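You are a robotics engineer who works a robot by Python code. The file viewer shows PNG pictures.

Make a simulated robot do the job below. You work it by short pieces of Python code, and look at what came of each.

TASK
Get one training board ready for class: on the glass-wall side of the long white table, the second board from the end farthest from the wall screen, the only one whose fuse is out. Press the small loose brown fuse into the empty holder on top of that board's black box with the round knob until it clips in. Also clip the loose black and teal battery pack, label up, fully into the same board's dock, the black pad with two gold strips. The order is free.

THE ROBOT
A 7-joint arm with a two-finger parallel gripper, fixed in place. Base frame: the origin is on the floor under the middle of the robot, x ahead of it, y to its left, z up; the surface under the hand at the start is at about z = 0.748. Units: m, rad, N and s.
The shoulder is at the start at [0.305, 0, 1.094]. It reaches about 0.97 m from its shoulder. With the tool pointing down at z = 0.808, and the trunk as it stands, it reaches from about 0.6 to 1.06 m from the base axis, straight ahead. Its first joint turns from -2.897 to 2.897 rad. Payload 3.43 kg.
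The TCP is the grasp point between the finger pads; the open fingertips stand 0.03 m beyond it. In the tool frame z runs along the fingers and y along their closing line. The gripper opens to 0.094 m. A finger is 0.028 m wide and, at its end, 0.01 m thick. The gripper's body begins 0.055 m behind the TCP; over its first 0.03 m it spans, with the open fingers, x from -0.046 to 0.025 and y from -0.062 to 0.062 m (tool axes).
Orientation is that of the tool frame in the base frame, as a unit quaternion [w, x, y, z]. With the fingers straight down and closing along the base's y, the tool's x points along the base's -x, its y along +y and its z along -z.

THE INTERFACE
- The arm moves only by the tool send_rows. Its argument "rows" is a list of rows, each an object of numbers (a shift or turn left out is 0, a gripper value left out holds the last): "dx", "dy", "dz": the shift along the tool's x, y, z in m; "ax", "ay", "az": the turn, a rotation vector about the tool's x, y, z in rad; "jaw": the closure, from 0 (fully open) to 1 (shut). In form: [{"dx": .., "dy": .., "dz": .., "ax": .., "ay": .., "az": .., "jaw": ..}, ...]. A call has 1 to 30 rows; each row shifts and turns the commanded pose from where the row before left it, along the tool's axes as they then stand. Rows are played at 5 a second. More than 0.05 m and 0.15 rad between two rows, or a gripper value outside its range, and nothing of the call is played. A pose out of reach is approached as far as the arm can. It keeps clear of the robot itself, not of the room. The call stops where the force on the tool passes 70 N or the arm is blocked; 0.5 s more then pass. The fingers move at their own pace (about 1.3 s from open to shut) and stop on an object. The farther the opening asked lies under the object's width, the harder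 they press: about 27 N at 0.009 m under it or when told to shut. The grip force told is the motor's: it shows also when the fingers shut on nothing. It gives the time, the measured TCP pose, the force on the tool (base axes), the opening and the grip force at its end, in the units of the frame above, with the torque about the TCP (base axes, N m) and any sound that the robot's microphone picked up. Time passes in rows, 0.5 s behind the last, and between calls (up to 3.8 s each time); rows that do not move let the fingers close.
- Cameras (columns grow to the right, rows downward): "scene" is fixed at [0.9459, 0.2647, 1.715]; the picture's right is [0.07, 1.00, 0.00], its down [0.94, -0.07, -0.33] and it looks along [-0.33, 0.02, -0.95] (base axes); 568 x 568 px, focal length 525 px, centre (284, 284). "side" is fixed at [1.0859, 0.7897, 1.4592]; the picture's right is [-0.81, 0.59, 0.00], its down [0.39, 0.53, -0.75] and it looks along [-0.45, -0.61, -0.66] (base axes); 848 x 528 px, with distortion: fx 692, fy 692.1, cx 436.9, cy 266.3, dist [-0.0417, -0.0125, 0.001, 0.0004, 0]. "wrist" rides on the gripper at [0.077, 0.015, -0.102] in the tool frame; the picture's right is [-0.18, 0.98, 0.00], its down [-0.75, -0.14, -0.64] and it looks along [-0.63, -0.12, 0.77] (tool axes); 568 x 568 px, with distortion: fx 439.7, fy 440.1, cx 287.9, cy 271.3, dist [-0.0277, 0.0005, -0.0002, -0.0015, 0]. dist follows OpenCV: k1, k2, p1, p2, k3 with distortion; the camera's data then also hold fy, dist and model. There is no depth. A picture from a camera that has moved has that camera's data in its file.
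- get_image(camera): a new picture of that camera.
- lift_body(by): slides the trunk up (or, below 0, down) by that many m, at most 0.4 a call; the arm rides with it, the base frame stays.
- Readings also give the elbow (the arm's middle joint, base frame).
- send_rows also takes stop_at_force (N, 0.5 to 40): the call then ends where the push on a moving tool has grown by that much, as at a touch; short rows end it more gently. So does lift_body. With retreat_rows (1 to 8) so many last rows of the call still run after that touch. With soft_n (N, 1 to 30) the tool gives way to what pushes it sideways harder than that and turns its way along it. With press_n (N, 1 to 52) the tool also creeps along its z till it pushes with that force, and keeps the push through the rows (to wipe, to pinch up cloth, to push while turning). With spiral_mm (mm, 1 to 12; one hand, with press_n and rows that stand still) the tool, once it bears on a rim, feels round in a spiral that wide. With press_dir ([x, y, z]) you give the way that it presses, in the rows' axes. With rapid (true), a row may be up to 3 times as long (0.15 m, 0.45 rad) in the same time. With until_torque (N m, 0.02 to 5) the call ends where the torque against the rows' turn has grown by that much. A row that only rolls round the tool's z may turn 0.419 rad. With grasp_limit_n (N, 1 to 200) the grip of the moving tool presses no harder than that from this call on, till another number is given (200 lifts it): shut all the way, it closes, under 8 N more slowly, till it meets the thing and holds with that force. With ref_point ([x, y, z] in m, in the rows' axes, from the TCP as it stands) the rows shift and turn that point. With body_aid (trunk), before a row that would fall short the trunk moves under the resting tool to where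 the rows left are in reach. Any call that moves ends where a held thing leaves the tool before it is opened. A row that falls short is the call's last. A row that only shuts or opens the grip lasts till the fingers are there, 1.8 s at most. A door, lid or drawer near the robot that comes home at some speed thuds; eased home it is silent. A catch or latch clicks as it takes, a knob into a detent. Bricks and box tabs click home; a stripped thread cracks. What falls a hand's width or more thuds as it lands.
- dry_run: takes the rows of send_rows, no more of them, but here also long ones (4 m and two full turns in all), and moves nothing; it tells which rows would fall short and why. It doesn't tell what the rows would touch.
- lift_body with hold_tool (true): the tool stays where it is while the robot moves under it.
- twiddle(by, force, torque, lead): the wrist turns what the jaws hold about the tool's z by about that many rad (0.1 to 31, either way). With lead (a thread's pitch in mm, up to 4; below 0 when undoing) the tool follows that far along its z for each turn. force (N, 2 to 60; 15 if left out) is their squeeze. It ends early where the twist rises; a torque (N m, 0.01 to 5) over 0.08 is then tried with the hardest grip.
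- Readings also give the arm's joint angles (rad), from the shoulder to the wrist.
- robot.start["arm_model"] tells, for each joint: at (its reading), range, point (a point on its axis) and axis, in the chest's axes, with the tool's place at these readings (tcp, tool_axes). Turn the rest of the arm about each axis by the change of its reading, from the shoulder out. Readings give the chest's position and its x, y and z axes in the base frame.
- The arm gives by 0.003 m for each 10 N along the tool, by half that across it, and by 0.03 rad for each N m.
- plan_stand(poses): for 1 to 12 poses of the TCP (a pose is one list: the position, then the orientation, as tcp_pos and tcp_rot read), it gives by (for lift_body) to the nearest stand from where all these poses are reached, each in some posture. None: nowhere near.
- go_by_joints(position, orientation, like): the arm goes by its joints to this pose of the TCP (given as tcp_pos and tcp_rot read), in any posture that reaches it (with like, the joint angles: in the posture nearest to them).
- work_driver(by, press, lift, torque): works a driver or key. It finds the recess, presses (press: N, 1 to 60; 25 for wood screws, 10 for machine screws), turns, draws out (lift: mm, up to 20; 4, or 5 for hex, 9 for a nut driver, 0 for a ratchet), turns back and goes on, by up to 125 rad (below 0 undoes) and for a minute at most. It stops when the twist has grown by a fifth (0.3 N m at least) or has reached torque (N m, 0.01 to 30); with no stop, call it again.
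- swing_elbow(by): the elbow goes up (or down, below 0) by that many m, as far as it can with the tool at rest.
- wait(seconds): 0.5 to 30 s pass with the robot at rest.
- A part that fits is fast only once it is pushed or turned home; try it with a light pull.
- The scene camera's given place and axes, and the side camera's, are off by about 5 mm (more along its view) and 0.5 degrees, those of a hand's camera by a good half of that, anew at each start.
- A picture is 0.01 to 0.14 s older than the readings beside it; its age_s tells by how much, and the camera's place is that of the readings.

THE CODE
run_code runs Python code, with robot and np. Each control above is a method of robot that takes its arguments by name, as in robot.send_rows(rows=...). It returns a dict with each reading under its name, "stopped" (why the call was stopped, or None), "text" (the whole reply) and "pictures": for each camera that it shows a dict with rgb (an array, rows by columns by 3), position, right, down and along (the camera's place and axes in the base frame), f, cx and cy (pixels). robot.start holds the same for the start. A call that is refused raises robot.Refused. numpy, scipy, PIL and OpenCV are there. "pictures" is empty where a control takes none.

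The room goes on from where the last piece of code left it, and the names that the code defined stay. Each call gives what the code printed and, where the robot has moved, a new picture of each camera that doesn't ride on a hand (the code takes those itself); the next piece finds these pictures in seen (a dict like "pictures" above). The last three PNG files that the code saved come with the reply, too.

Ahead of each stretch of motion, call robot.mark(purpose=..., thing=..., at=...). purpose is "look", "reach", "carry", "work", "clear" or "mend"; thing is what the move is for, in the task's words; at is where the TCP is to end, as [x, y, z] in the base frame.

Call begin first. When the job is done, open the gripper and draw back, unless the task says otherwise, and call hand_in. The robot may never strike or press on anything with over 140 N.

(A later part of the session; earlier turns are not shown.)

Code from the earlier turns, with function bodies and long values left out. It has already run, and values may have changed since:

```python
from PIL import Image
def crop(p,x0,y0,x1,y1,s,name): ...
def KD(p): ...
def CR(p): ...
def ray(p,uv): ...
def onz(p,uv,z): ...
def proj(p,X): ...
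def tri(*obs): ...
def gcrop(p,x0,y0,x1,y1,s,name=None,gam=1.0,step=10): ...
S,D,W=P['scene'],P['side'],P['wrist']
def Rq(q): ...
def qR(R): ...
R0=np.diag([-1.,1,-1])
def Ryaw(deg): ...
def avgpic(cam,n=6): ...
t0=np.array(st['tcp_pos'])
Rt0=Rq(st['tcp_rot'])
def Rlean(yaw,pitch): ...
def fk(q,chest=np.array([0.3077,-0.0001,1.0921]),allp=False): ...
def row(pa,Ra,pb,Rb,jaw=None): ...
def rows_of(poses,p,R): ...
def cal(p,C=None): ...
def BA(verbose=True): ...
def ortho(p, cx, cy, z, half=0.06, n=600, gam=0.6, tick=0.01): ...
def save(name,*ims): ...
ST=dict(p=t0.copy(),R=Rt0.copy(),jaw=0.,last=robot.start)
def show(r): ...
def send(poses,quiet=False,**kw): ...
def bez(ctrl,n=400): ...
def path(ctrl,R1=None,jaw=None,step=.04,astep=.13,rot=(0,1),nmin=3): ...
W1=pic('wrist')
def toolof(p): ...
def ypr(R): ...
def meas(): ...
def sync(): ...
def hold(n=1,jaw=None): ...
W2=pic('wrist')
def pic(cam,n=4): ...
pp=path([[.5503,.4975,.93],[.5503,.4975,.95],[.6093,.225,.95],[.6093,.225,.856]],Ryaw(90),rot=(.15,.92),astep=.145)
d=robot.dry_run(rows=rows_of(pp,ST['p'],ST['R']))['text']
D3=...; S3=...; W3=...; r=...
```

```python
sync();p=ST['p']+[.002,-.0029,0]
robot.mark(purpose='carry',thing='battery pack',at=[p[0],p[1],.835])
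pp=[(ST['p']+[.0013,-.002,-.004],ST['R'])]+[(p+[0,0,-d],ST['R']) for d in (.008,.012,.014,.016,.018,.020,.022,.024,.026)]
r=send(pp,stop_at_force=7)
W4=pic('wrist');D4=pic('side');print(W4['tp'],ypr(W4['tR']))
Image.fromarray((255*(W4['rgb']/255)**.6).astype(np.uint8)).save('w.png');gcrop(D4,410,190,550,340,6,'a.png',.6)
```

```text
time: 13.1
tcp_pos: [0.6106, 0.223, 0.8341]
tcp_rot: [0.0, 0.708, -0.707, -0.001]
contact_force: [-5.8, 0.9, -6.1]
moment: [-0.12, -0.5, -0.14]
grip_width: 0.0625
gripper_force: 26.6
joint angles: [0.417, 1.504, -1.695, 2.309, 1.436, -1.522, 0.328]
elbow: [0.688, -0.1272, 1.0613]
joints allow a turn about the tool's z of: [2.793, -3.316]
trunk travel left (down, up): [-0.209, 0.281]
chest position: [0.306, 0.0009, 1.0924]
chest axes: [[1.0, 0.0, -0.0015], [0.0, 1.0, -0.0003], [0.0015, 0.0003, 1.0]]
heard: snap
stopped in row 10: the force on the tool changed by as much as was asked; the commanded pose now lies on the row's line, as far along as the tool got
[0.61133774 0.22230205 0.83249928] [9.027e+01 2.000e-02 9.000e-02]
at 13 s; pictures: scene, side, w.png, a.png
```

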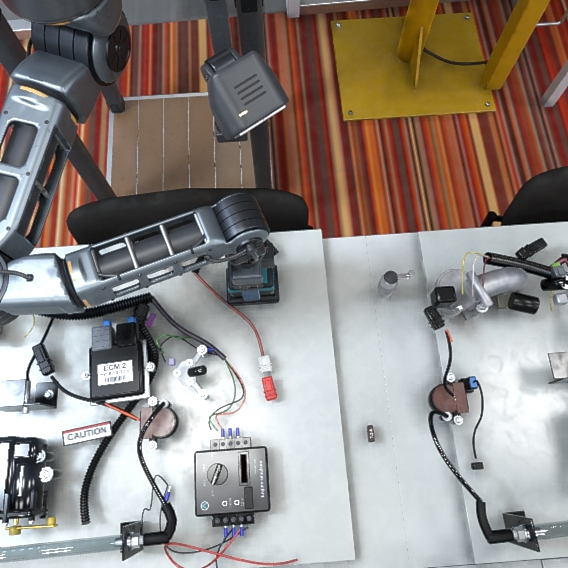

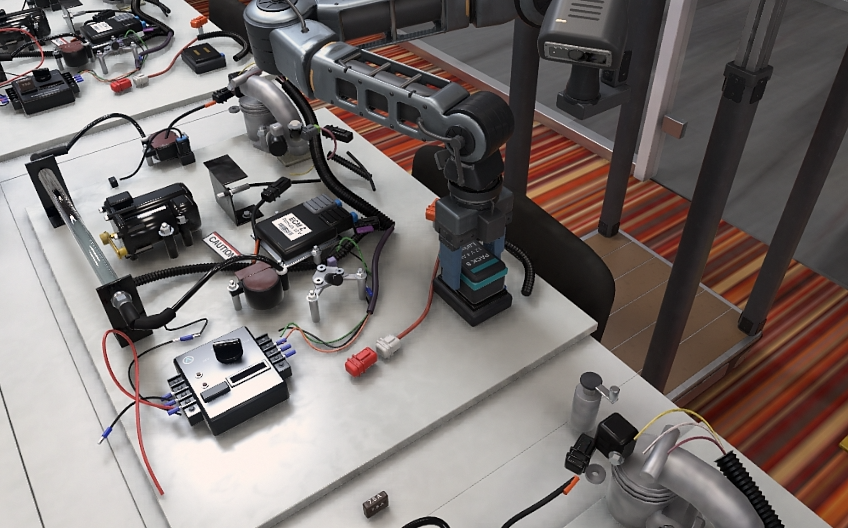

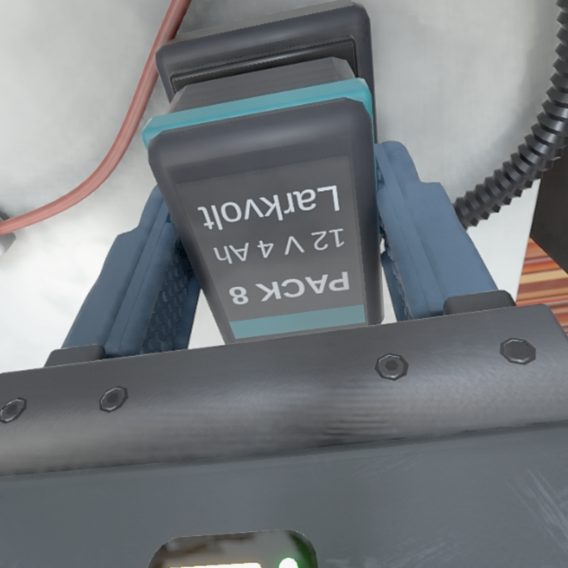

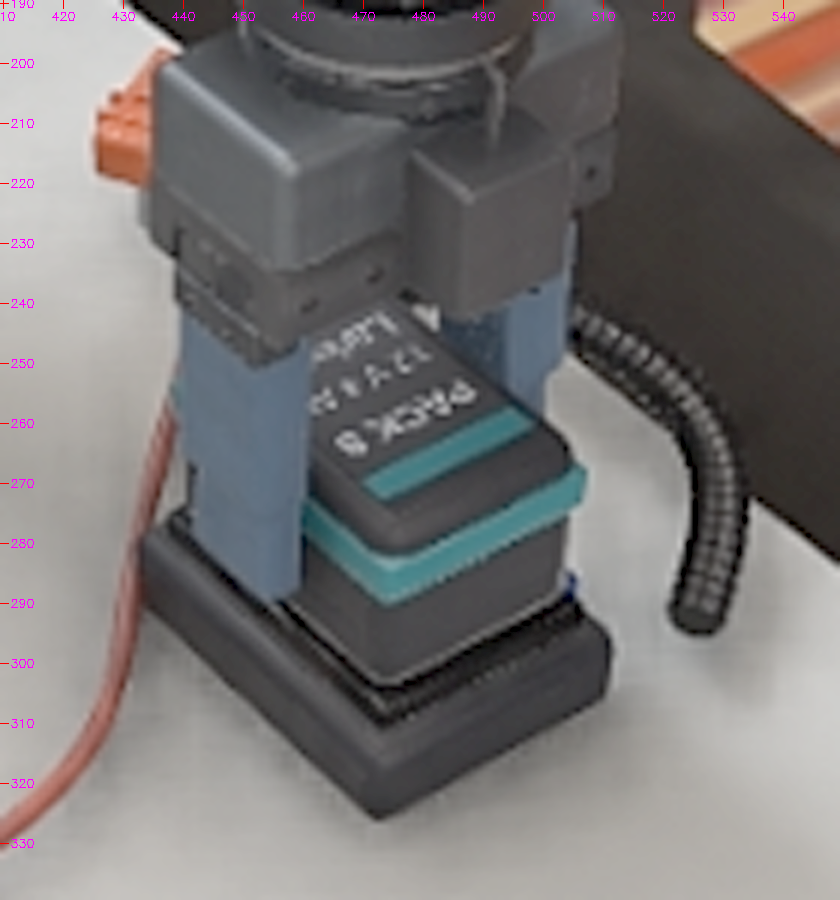

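```python
sync();p=ST['p'].copy()
robot.mark(purpose='work',thing='battery pack',at=[p[0],p[1],p[2]-.001])
r=send([(p+[-.0006,0,-d],ST['R']) for d in (.0015,.003,.0045,.006,.0075,.009,.0105,.012)],stop_at_force=28)
W5=pic('wrist');D5=pic('side');print(W5['tp'],ypr(W5['tR']))
Image.fromarray((255*(W5['rgb']/255)**.6).astype(np.uint8)).save('w.png');gcrop(D5,410,190,550,340,6,'a.png',.6)
```

```text
time: 15.3
tcp_pos: [0.6107, 0.2234, 0.8321]
tcp_rot: [-0.001, 0.708, -0.707, -0.002]
contact_force: [-4.2, -0.5, -0.8]
moment: [-0.25, 0.02, -0.13]
grip_width: 0.0625
gripper_force: 26.7
joint angles: [0.417, 1.499, -1.693, 2.311, 1.435, -1.525, 0.328]
elbow: [0.6883, -0.1254, 1.0611]
joints allow a turn about the tool's z of: [2.793, -3.316]
trunk travel left (down, up): [-0.209, 0.281]
chest position: [0.3061, 0.0008, 1.0923]
chest axes: [[1.0, 0.0, -0.0015], [0.0, 1.0, -0.0002], [0.0015, 0.0002, 1.0]]
stopped in row 8: the force on the tool changed by as much as was asked; the commanded pose now lies on the row's line, as far along as the tool got
[0.61058672 0.22141277 0.83162657] [9.023e+01 7.000e-02 1.500e-01]
at 15 s; pictures: scene, side, w.png, a.png
```

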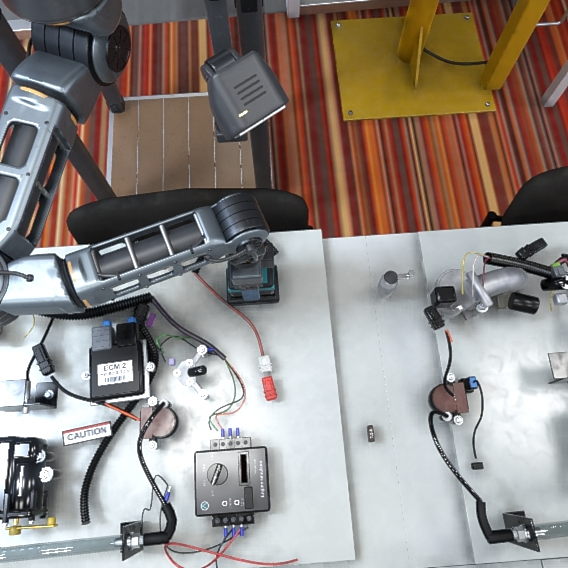

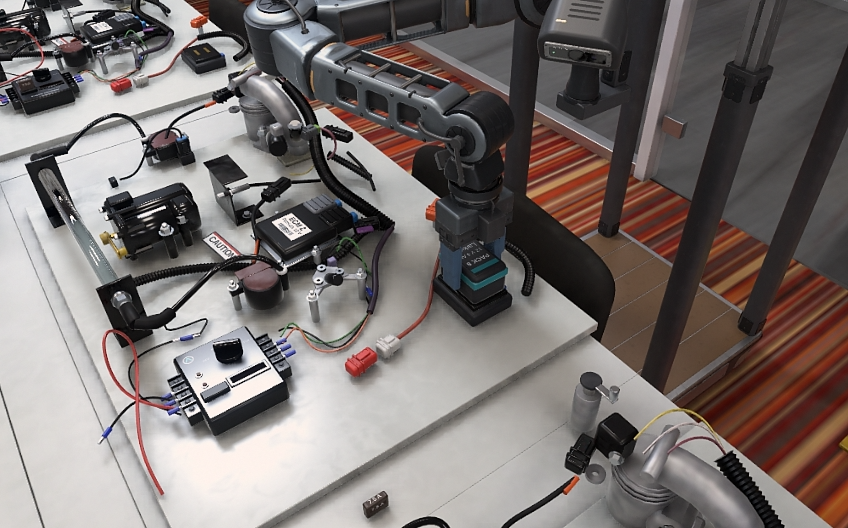

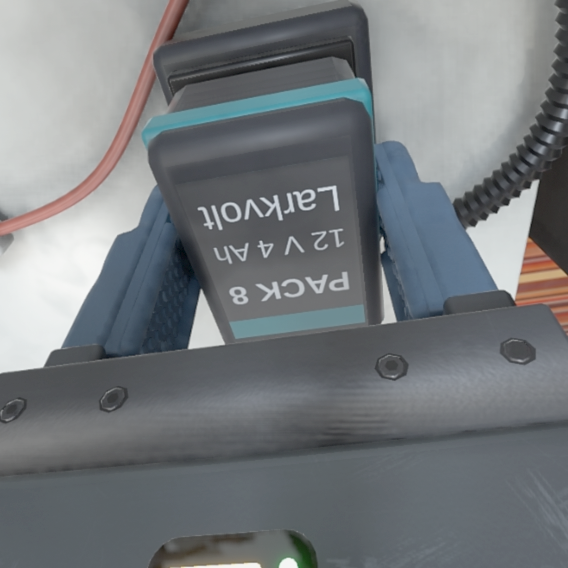

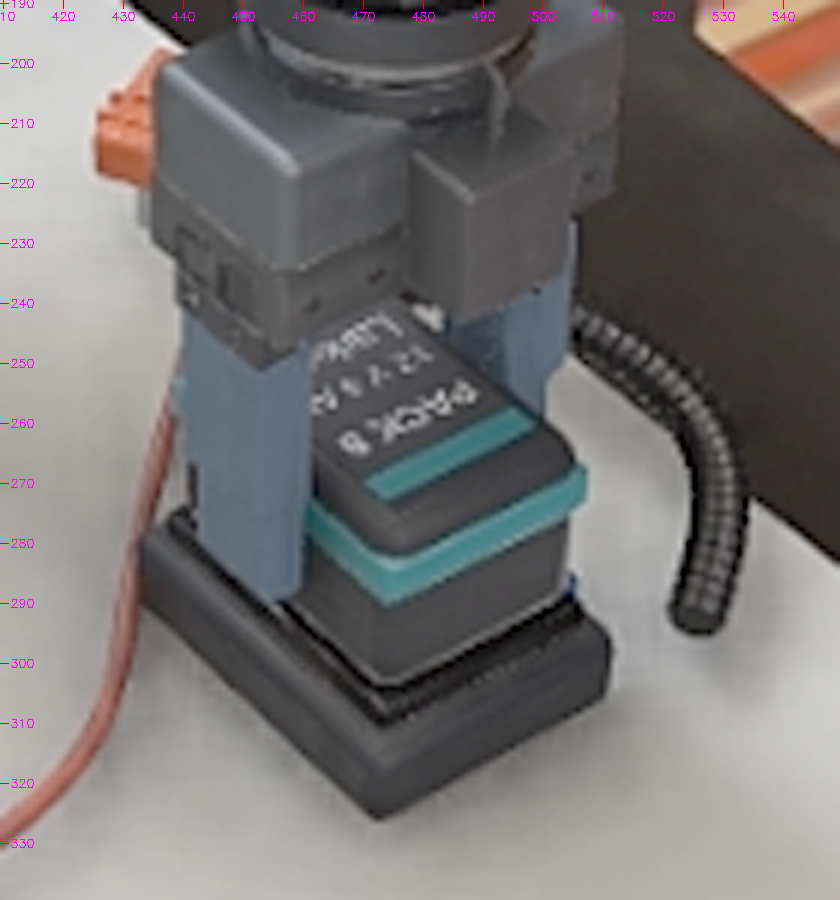

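```python
sync();p=ST['p'].copy()
robot.mark(purpose='work',thing='battery pack',at=[p[0],p[1],p[2]+.001])
r=send([(p+[0,0,d],ST['R']) for d in (.001,.002,.003,.003,.003)],stop_at_force=11)
W6=pic('wrist');print(W6['tp'],ypr(W6['tR']))
save('a.png',gcrop(W5,130,0,400,150,3,None,.6,20),gcrop(W6,130,0,400,150,3,None,.6,20))
save('b.png',*[ortho(p,.897,.419,.7604,half=.03,tick=.005) for p in (S,D,W)])
save('c.png',*[ortho(p,.986,.2025,.797,half=.03,tick=.005,gam=.9) for p in (S,D)])
```

```text
time: 16.4
tcp_pos: [0.6107, 0.2234, 0.8321]
tcp_rot: [-0.001, 0.708, -0.707, -0.002]
contact_force: [-5.7, -0.1, -9.7]
mean force: [-6.06, -0.18, -9.62]
moment: [-0.27, -0.12, 0.03]
grip_width: 0.0625
gripper_force: 27.2
joint angles: [0.419, 1.499, -1.693, 2.311, 1.435, -1.525, 0.328]
elbow: [0.6871, -0.1274, 1.0627]
joints allow a turn about the tool's z of: [2.793, -3.316]
trunk travel left (down, up): [-0.209, 0.281]
chest position: [0.3061, 0.001, 1.0924]
chest axes: [[1.0, 0.0, -0.0016], [0.0, 1.0, -0.0003], [0.0016, 0.0003, 1.0]]
[0.61057306 0.22141336 0.83162516] [9.022e+01 7.000e-02 1.600e-01]
at 16 s; pictures: scene, side, a.png, b.png, c.png
```

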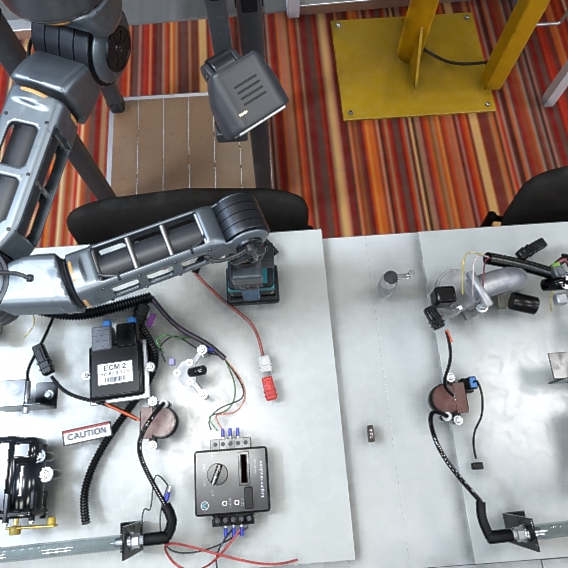

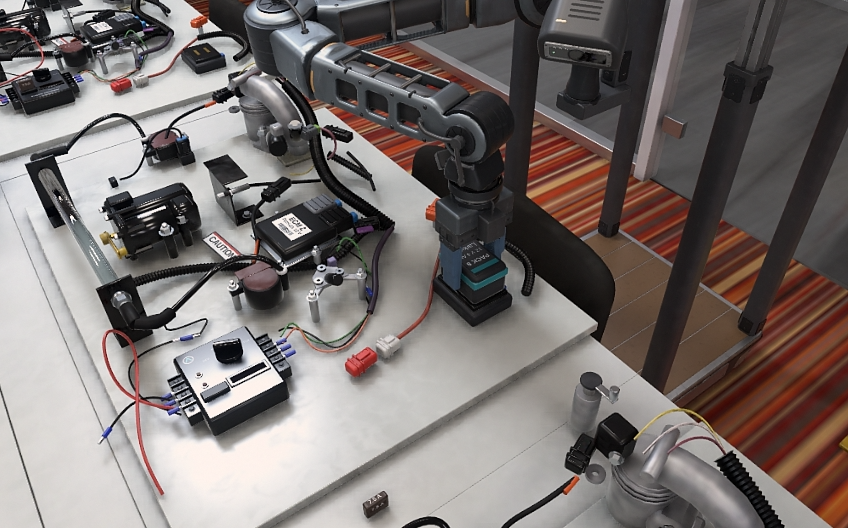

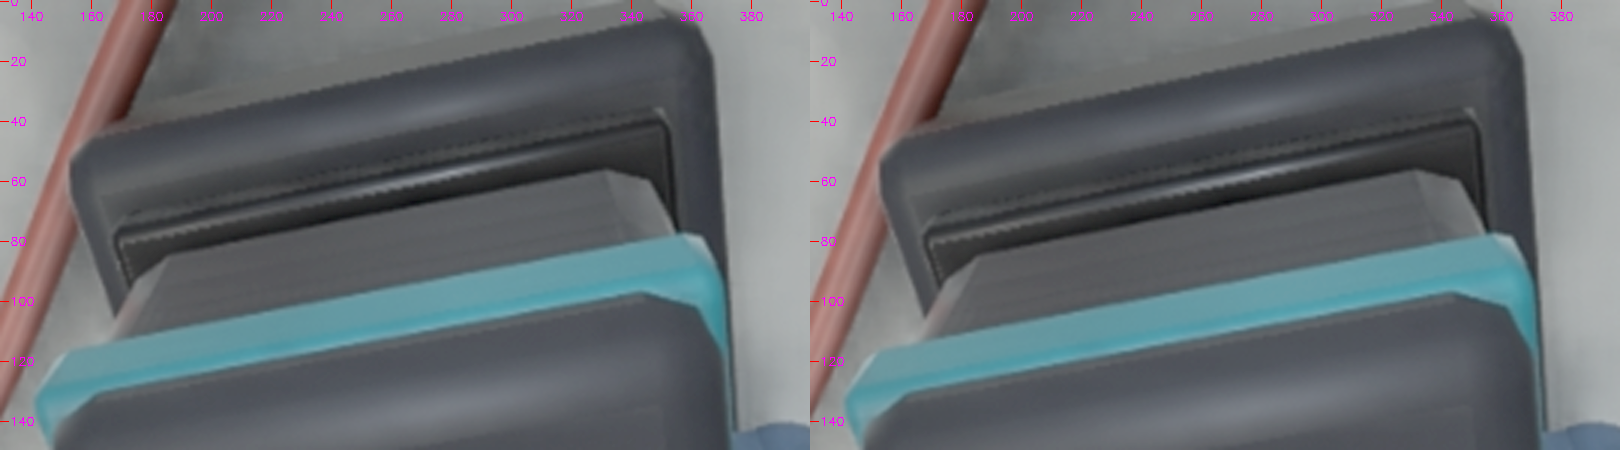

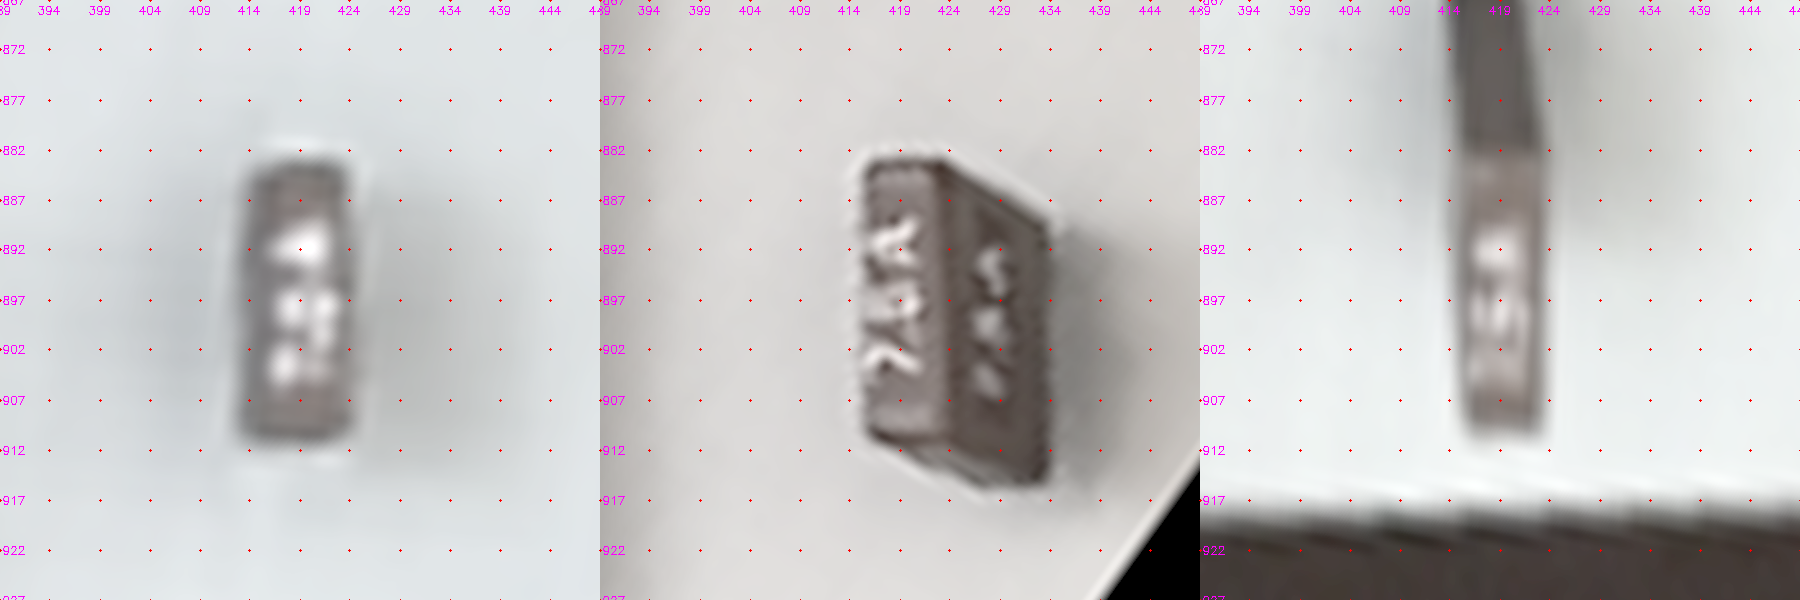

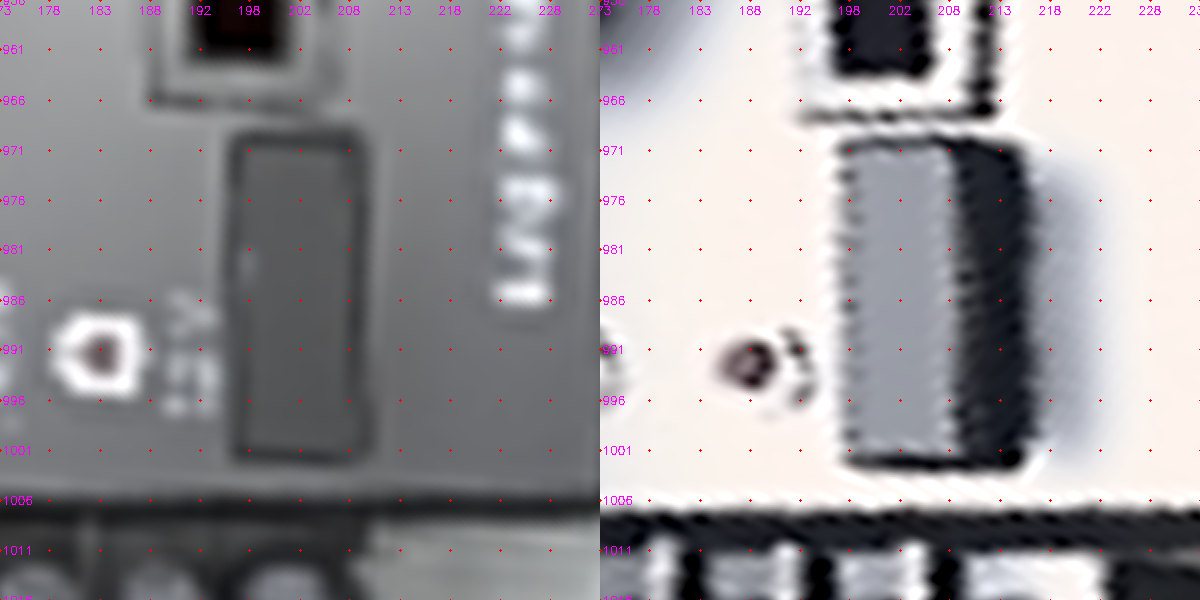

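```python
p=ST['p']+[-.0007,0,-.003]
robot.mark(purpose='clear',thing='battery pack',at=[p[0],p[1],.89])
rel=[(p,ST['R'],None),(p,ST['R'],.12)]
sv=dict(ST);ST['p']=p;ST['jaw']=.12
pp=path([[p[0],p[1],.98],[p[0],p[1],.98],[.8965,.4192,.93],[.8965,.4192,.81]],Ryaw(0),rot=(.18,.88),astep=.145)
k=next(i for i,w in enumerate(pp) if w[0][2]>.885)
pp=[(w[0],w[1],float(np.interp(i,[k,k+8],[.12,.66]))) for i,w in enumerate(pp)]
ST.update(sv)
print(np.array([np.r_[w[0],ypr(w[1])[0],w[2]] for w in pp]).round(3))
d=robot.dry_run(rows=rows_of(rel+pp+[([.8965,.4192,.772],R0)],ST['p'],ST['R']))['text'];print(d)
if d.startswith('every row'):
    r=send(rel)
    if r['grip_width']>.075:
        robot.mark(purpose='reach',thing='fuse',at=[.8965,.4192,.775])
        r=send(pp)
        W7=pic('wrist');S7=pic('scene');D7=pic('side');print(W7['tp'],ypr(W7['tR']))
        Image.fromarray((255*(W7['rgb']/255)**.7).astype(np.uint8)).save('w.png')
        save('a.png',ortho(W7,.897,.419,.759,half=.03,tick=.005),ortho(W7,.897,.419,.738,half=.03,tick=.005))
        gcrop(D7,320,410,440,528,7,'b.png',.6)
```

```text
[[ 0.61   0.221  0.842 90.23   0.12 ]
 [ 0.61   0.222  0.862 90.23   0.12 ]
 [ 0.612  0.223  0.893 90.23   0.12 ]
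 [ 0.62   0.228  0.922 89.26   0.188]
 [ 0.638  0.241  0.942 81.2    0.255]
 [ 0.663  0.258  0.949 73.15   0.322]
 [ 0.688  0.275  0.949 65.09   0.39 ]
 [ 0.713  0.293  0.945 57.04   0.458]
 [ 0.738  0.31   0.939 48.98   0.525]
 [ 0.762  0.327  0.932 40.92   0.592]
 [ 0.786  0.343  0.922 32.87   0.66 ]
 [ 0.81   0.359  0.911 24.81   0.66 ]
 [ 0.833  0.375  0.898 16.76   0.66 ]
 [ 0.854  0.39   0.882  8.7    0.66 ]
 [ 0.874  0.404  0.863  0.64   0.66 ]
 [ 0.89   0.415  0.839  0.     0.66 ]
 [ 0.896  0.419  0.82   0.     0.66 ]
 [ 0.896  0.419  0.81   0.     0.66 ]]
every row is in reach
time: 17.3
tcp_pos: [0.6099, 0.2234, 0.8321]
tcp_rot: [0.0, -0.707, 0.707, 0.003]
contact_force: [-0.1, 0.2, 0.1]
moment: [0.02, -0.01, -0.02]
grip_width: 0.0824
gripper_force: 0.1
joint angles: [0.417, 1.497, -1.695, 2.307, 1.433, -1.525, 0.325]
elbow: [0.6893, -0.1287, 1.0605]
joints allow a turn about the tool's z of: [2.793, -3.316]
trunk travel left (down, up): [-0.209, 0.281]
chest position: [0.3062, 0.0009, 1.0925]
chest axes: [[1.0, 0.0, -0.0016], [0.0, 1.0, -0.0002], [0.0016, 0.0002, 1.0]]
time: 22.1
tcp_pos: [0.8989, 0.4211, 0.8115]
tcp_rot: [-0.001, 0.002, 1.0, 0.0]
contact_force: [0.2, 0.3, 0.7]
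moment: [0.0, 0.01, 0.01]
grip_width: 0.0318
gripper_force: 0.2
joint angles: [-0.237, 1.489, -1.644, 0.806, 1.562, -1.459, 1.051]
elbow: [0.6847, 0.1331, 1.0602]
joints allow a turn about the tool's z of: [1.92, -4.014]
trunk travel left (down, up): [-0.209, 0.281]
chest position: [0.3076, 0.0008, 1.0936]
chest axes: [[1.0, 0.0, -0.0017], [0.0, 1.0, -0.0008], [0.0017, 0.0008, 1.0]]
[0.89785675 0.42194316 0.80895739] [-0.09  0.22  0.01]
at 22 s; pictures: scene, side, w.png, a.png, b.png
```

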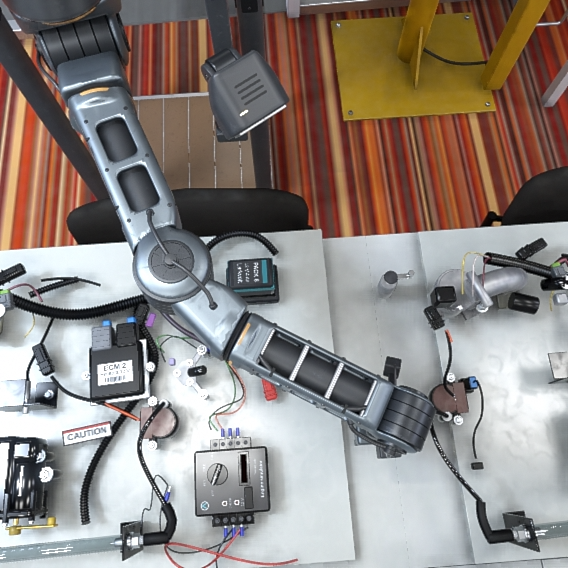

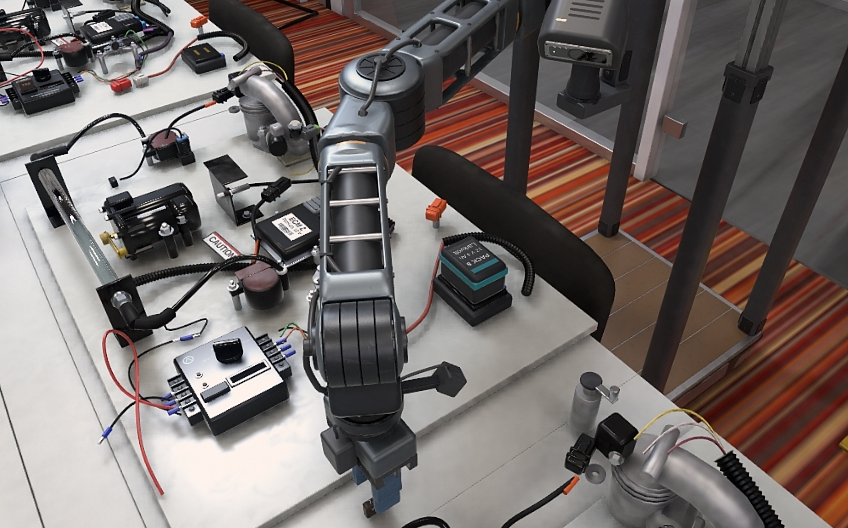

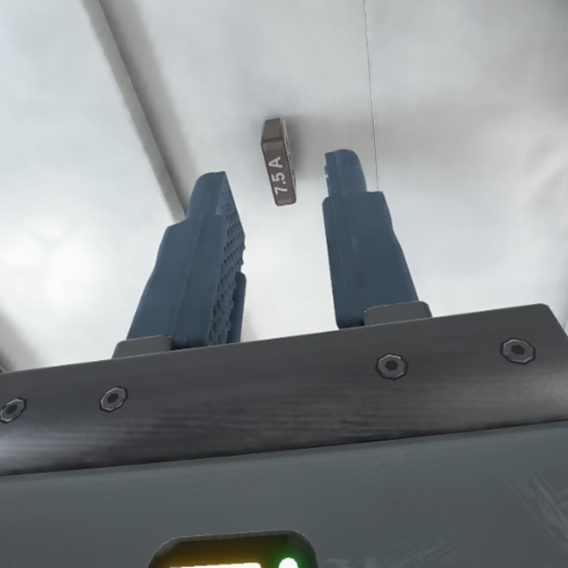

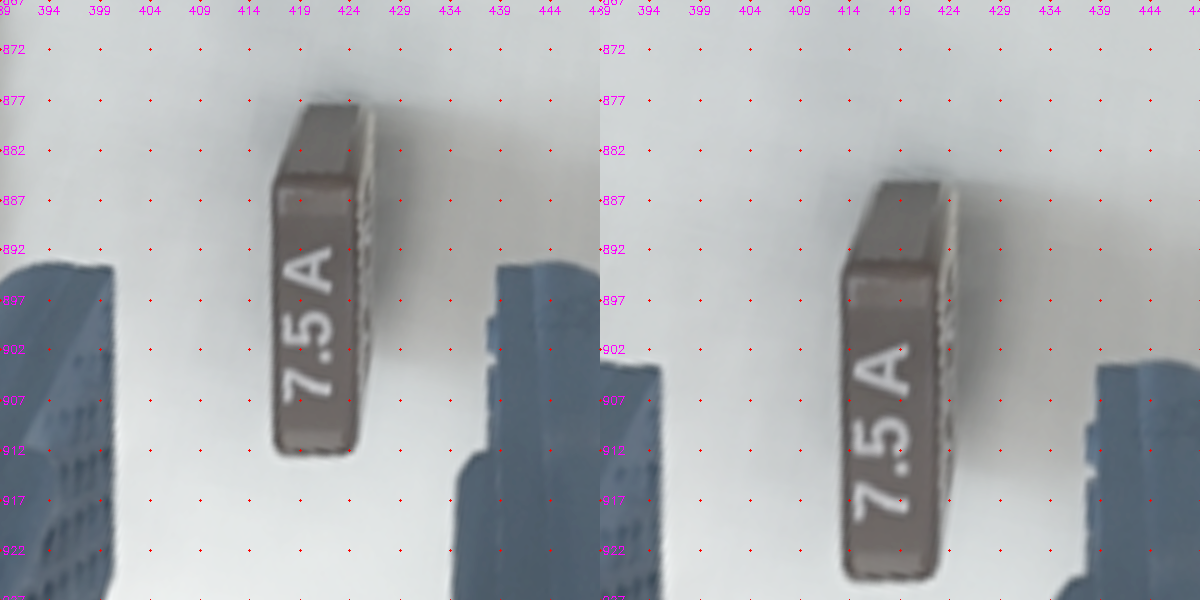

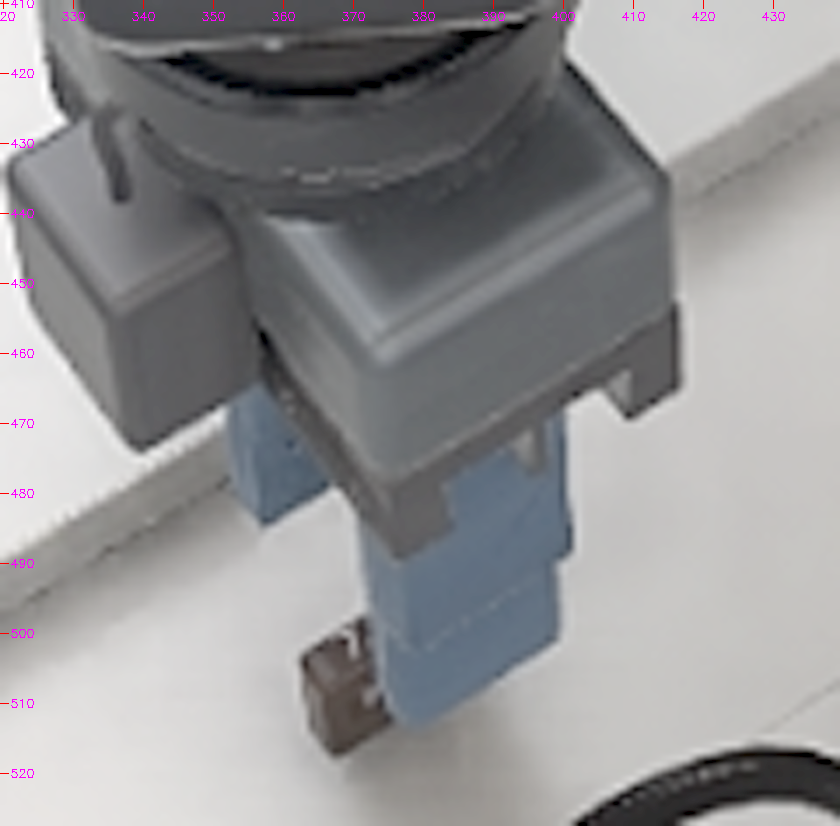

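```python
sync()
robot.mark(purpose='reach',thing='fuse',at=[.8984,.4205,.775])
pp=path([[.8984,.4205,.80],[.8984,.4205,.775]],Ryaw(0),step=.012)
r=send(pp+[(pp[-1][0],pp[-1][1],None),(pp[-1][0],pp[-1][1],1.)])
W8=pic('wrist');D8=pic('side');print(W8['tp'],ypr(W8['tR']))
gcrop(W8,220,130,360,280,6,'a.png',.6);gcrop(D8,330,450,420,528,9,'b.png',.6)
```

```text
time: 24.2
tcp_pos: [0.8991, 0.4204, 0.777]
tcp_rot: [0.002, -0.002, 1.0, -0.002]
contact_force: [-0.2, 0.1, -0.2]
mean force: [-0.19, -0.09, 0.04]
moment: [0.0, -0.01, 0.04]
grip_width: 0.0079
gripper_force: 26.8
joint angles: [-0.25, 1.44, -1.648, 0.775, 1.527, -1.422, 1.028]
elbow: [0.6811, 0.1352, 1.0382]
joints allow a turn about the tool's z of: [1.92, -4.014]
trunk travel left (down, up): [-0.209, 0.281]
chest position: [0.3076, 0.0008, 1.0936]
chest axes: [[1.0, 0.0, -0.0017], [0.0, 1.0, -0.0008], [0.0017, 0.0008, 1.0]]
[0.89868882 0.4198802  0.77652273] [ 0.48 -0.11 -0.11]
at 24 s; pictures: scene, side, a.png, b.png
```

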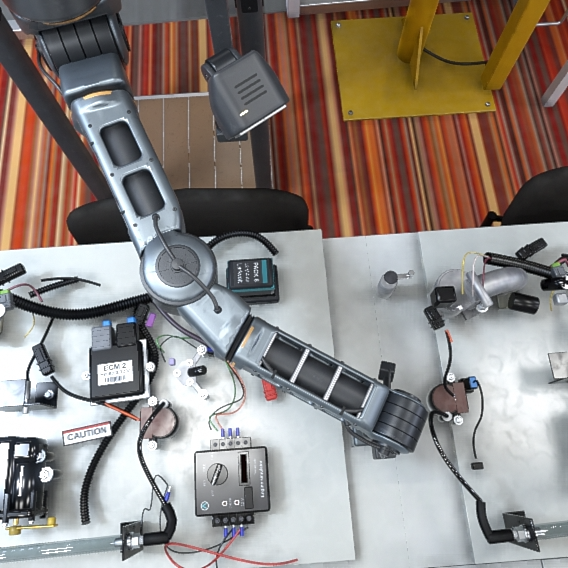

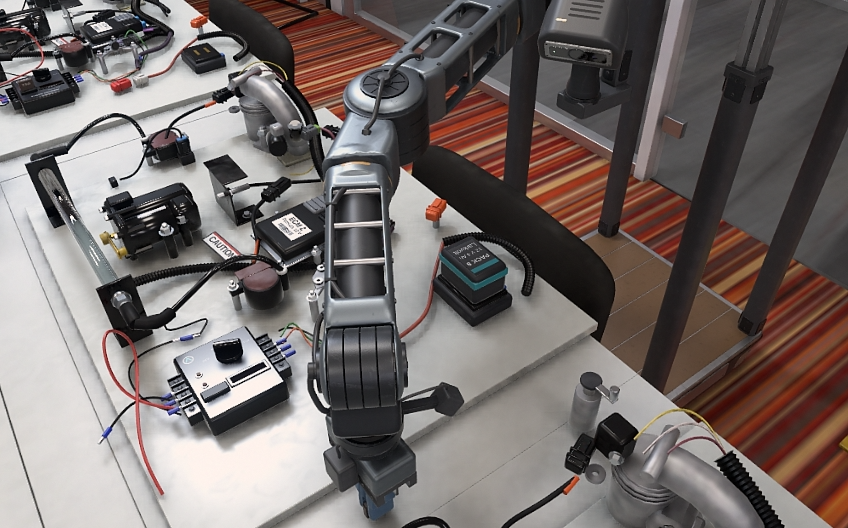

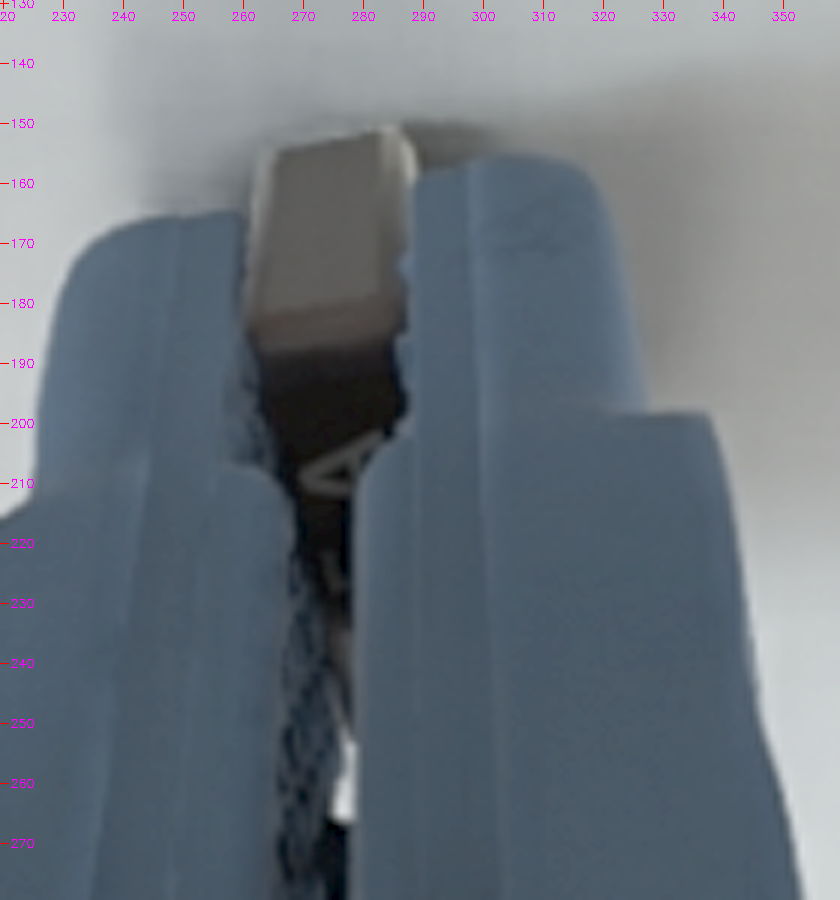

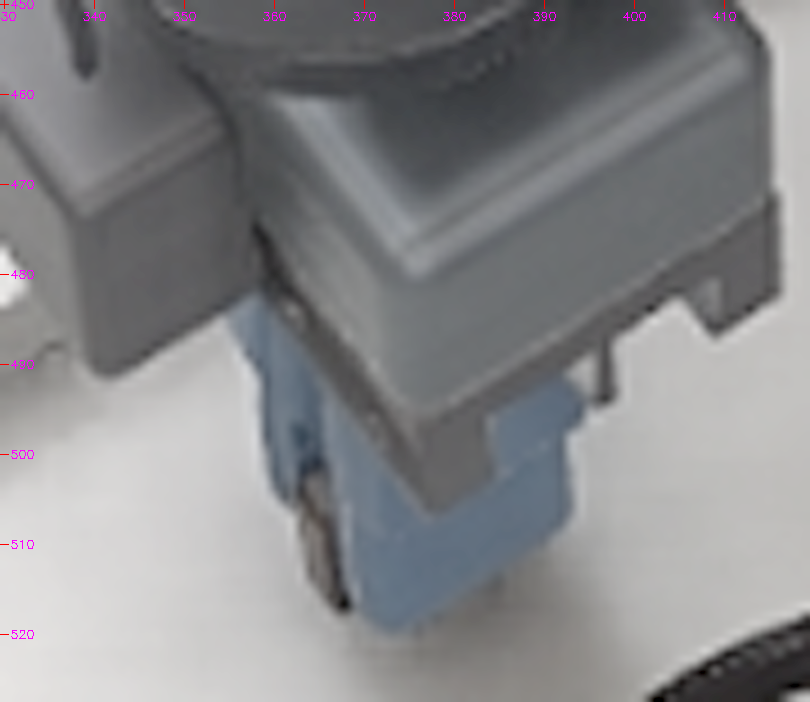

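```python
pp=path([[.8984,.4205,.88],[.9865,.2028,.92],[.9865,.2028,.851]],Ryaw(0),step=.035)
print(np.array([w[0] for w in pp]).round(3))
d=robot.dry_run(rows=rows_of(pp,ST['p'],ST['R']))['text'];print(d)
if d.startswith('every row'):
    robot.mark(purpose='carry',thing='fuse',at=[.9865,.2028,.835])
    r=send(pp)
    W9=pic('wrist');D9=pic('side');S9=pic('scene');print(W9['tp'],ypr(W9['tR']))
    gcrop(W9,200,70,360,230,6,'a.png',.6);gcrop(D9,175,335,265,420,10,'b.png',.6)
    save('c.png',ortho(W9,.986,.203,.797,half=.03,tick=.005,n=840))
```

```text
[[0.899 0.42  0.786]
 [0.901 0.413 0.807]
 [0.909 0.394 0.834]
 [0.919 0.369 0.854]
 [0.931 0.341 0.868]
 [0.943 0.311 0.878]
 [0.955 0.281 0.884]
 [0.968 0.25  0.885]
 [0.98  0.22  0.877]
 [0.986 0.205 0.862]
 [0.986 0.203 0.851]]
every row is in reach
time: 27.3
tcp_pos: [0.9849, 0.2031, 0.8539]
tcp_rot: [0.002, -0.002, 1.0, -0.001]
contact_force: [-0.6, 0.4, -0.1]
moment: [0.0, -0.01, -0.02]
grip_width: 0.0079
gripper_force: 26.7
joint angles: [0.168, 1.548, -1.627, 0.977, 1.578, -1.51, 0.808]
elbow: [0.7076, -0.0303, 1.085]
joints allow a turn about the tool's z of: [2.094, -3.665]
trunk travel left (down, up): [-0.209, 0.281]
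chest position: [0.3071, 0.0005, 1.0924]
chest axes: [[1.0, -0.0001, -0.0018], [0.0001, 1.0, -0.0004], [0.0018, 0.0004, 1.0]]
[0.98441563 0.20291119 0.85340377] [ 0.41 -0.02 -0.1 ]
at 27 s; pictures: scene, side, a.png, b.png, c.png
```

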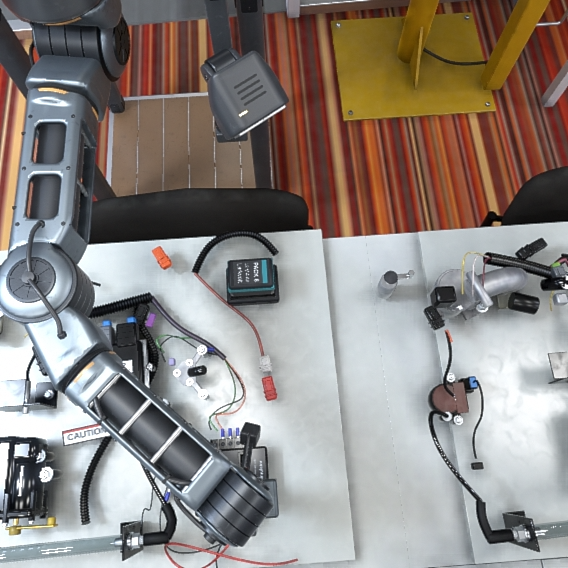

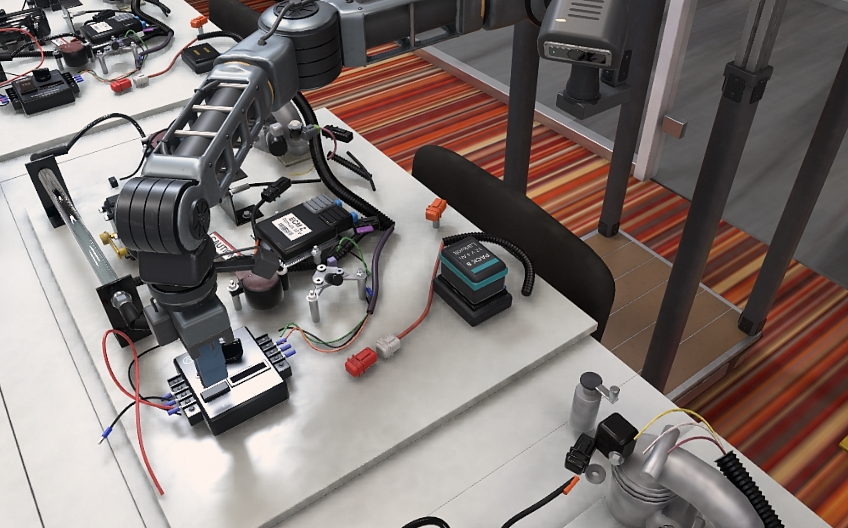

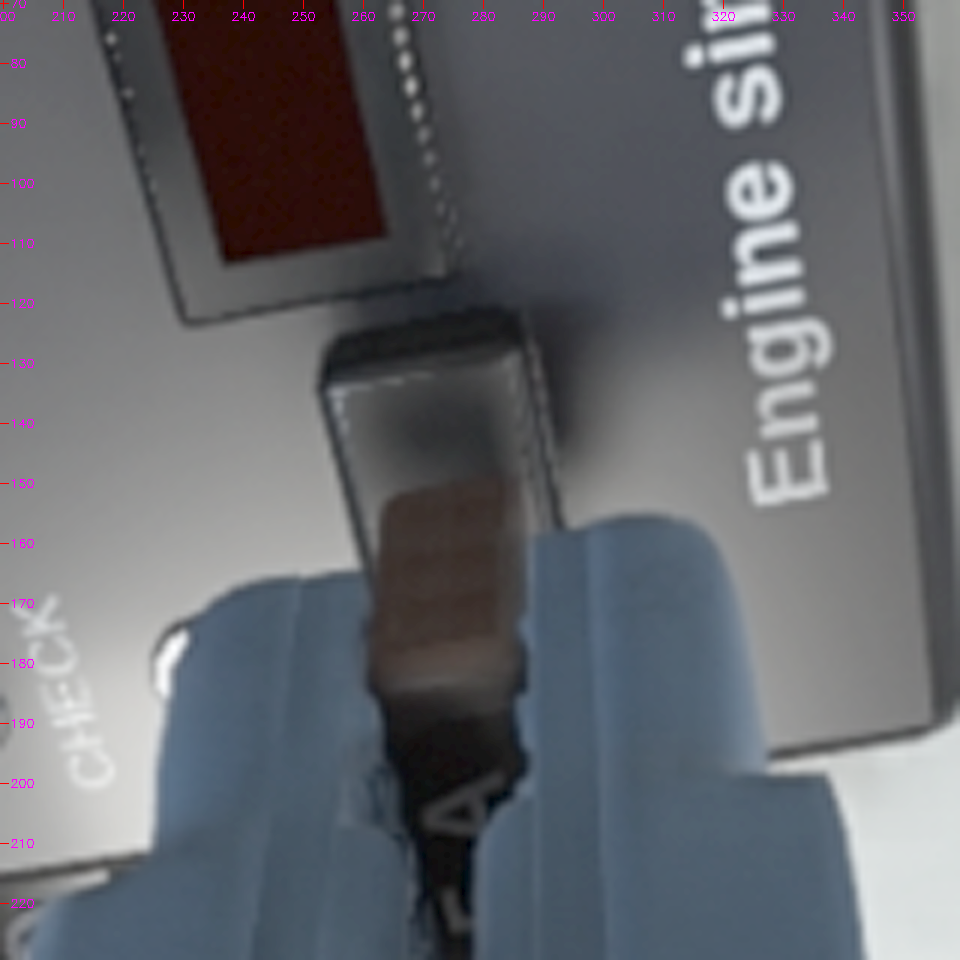

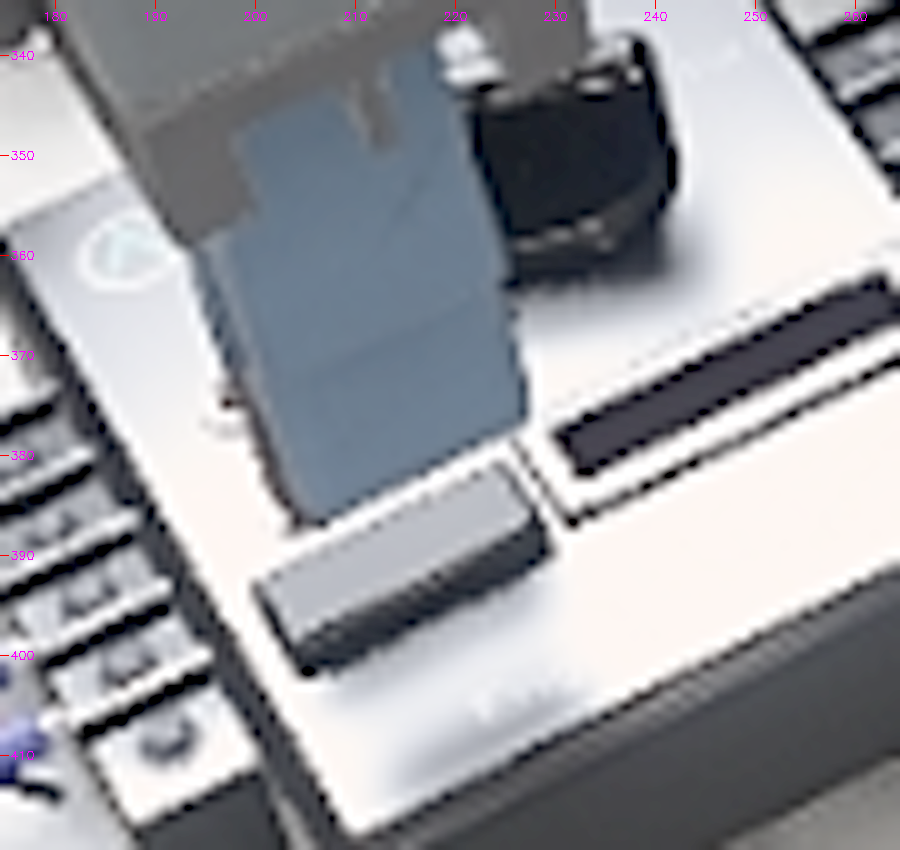

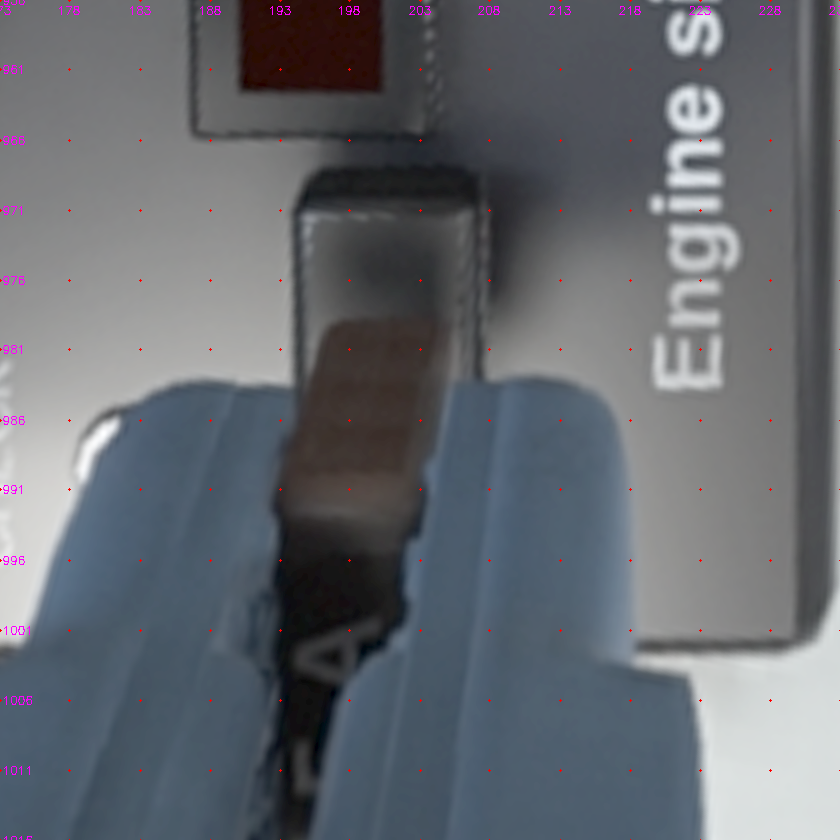

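```python
tz=W9['tp'][2]
save('a.png',ortho(W9,.98,.203,tz-.0385,half=.02,tick=.005),ortho(W9,.98,.203,tz-.018,half=.02,tick=.005),ortho(W9,.98,.203,.797,half=.02,tick=.005))
print('side finger corners')
for Dk,Wk,uvs in ((D9,W9,[(206.5,386.8),(227,376.3)]),(D8,W8,[(373.5,519.8),(393,508)]),(D7,W7,[(379,513.3),(399.3,501)])):
    X=np.array([onz(cal(Dk),uv,Wk['tp'][2]-.029) for uv in uvs]);print((X-Wk['tp']).round(4).tolist())
save('b.png',ortho(W9,.96,.19,.791,half=.05,gam=.8),ortho(S,.96,.19,.791,half=.05,gam=.8),ortho(D,.96,.19,.791,half=.05,gam=.8))
```

```text
side finger corners
[[0.0113, 0.015, -0.029], [-0.0144, 0.0141, -0.029]]
[[0.0093, 0.0131, -0.029], [-0.0159, 0.0137, -0.029]]
[[0.0094, 0.0244, -0.029], [-0.0159, 0.025, -0.029]]
at 27 s; pictures: a.png, b.png
```

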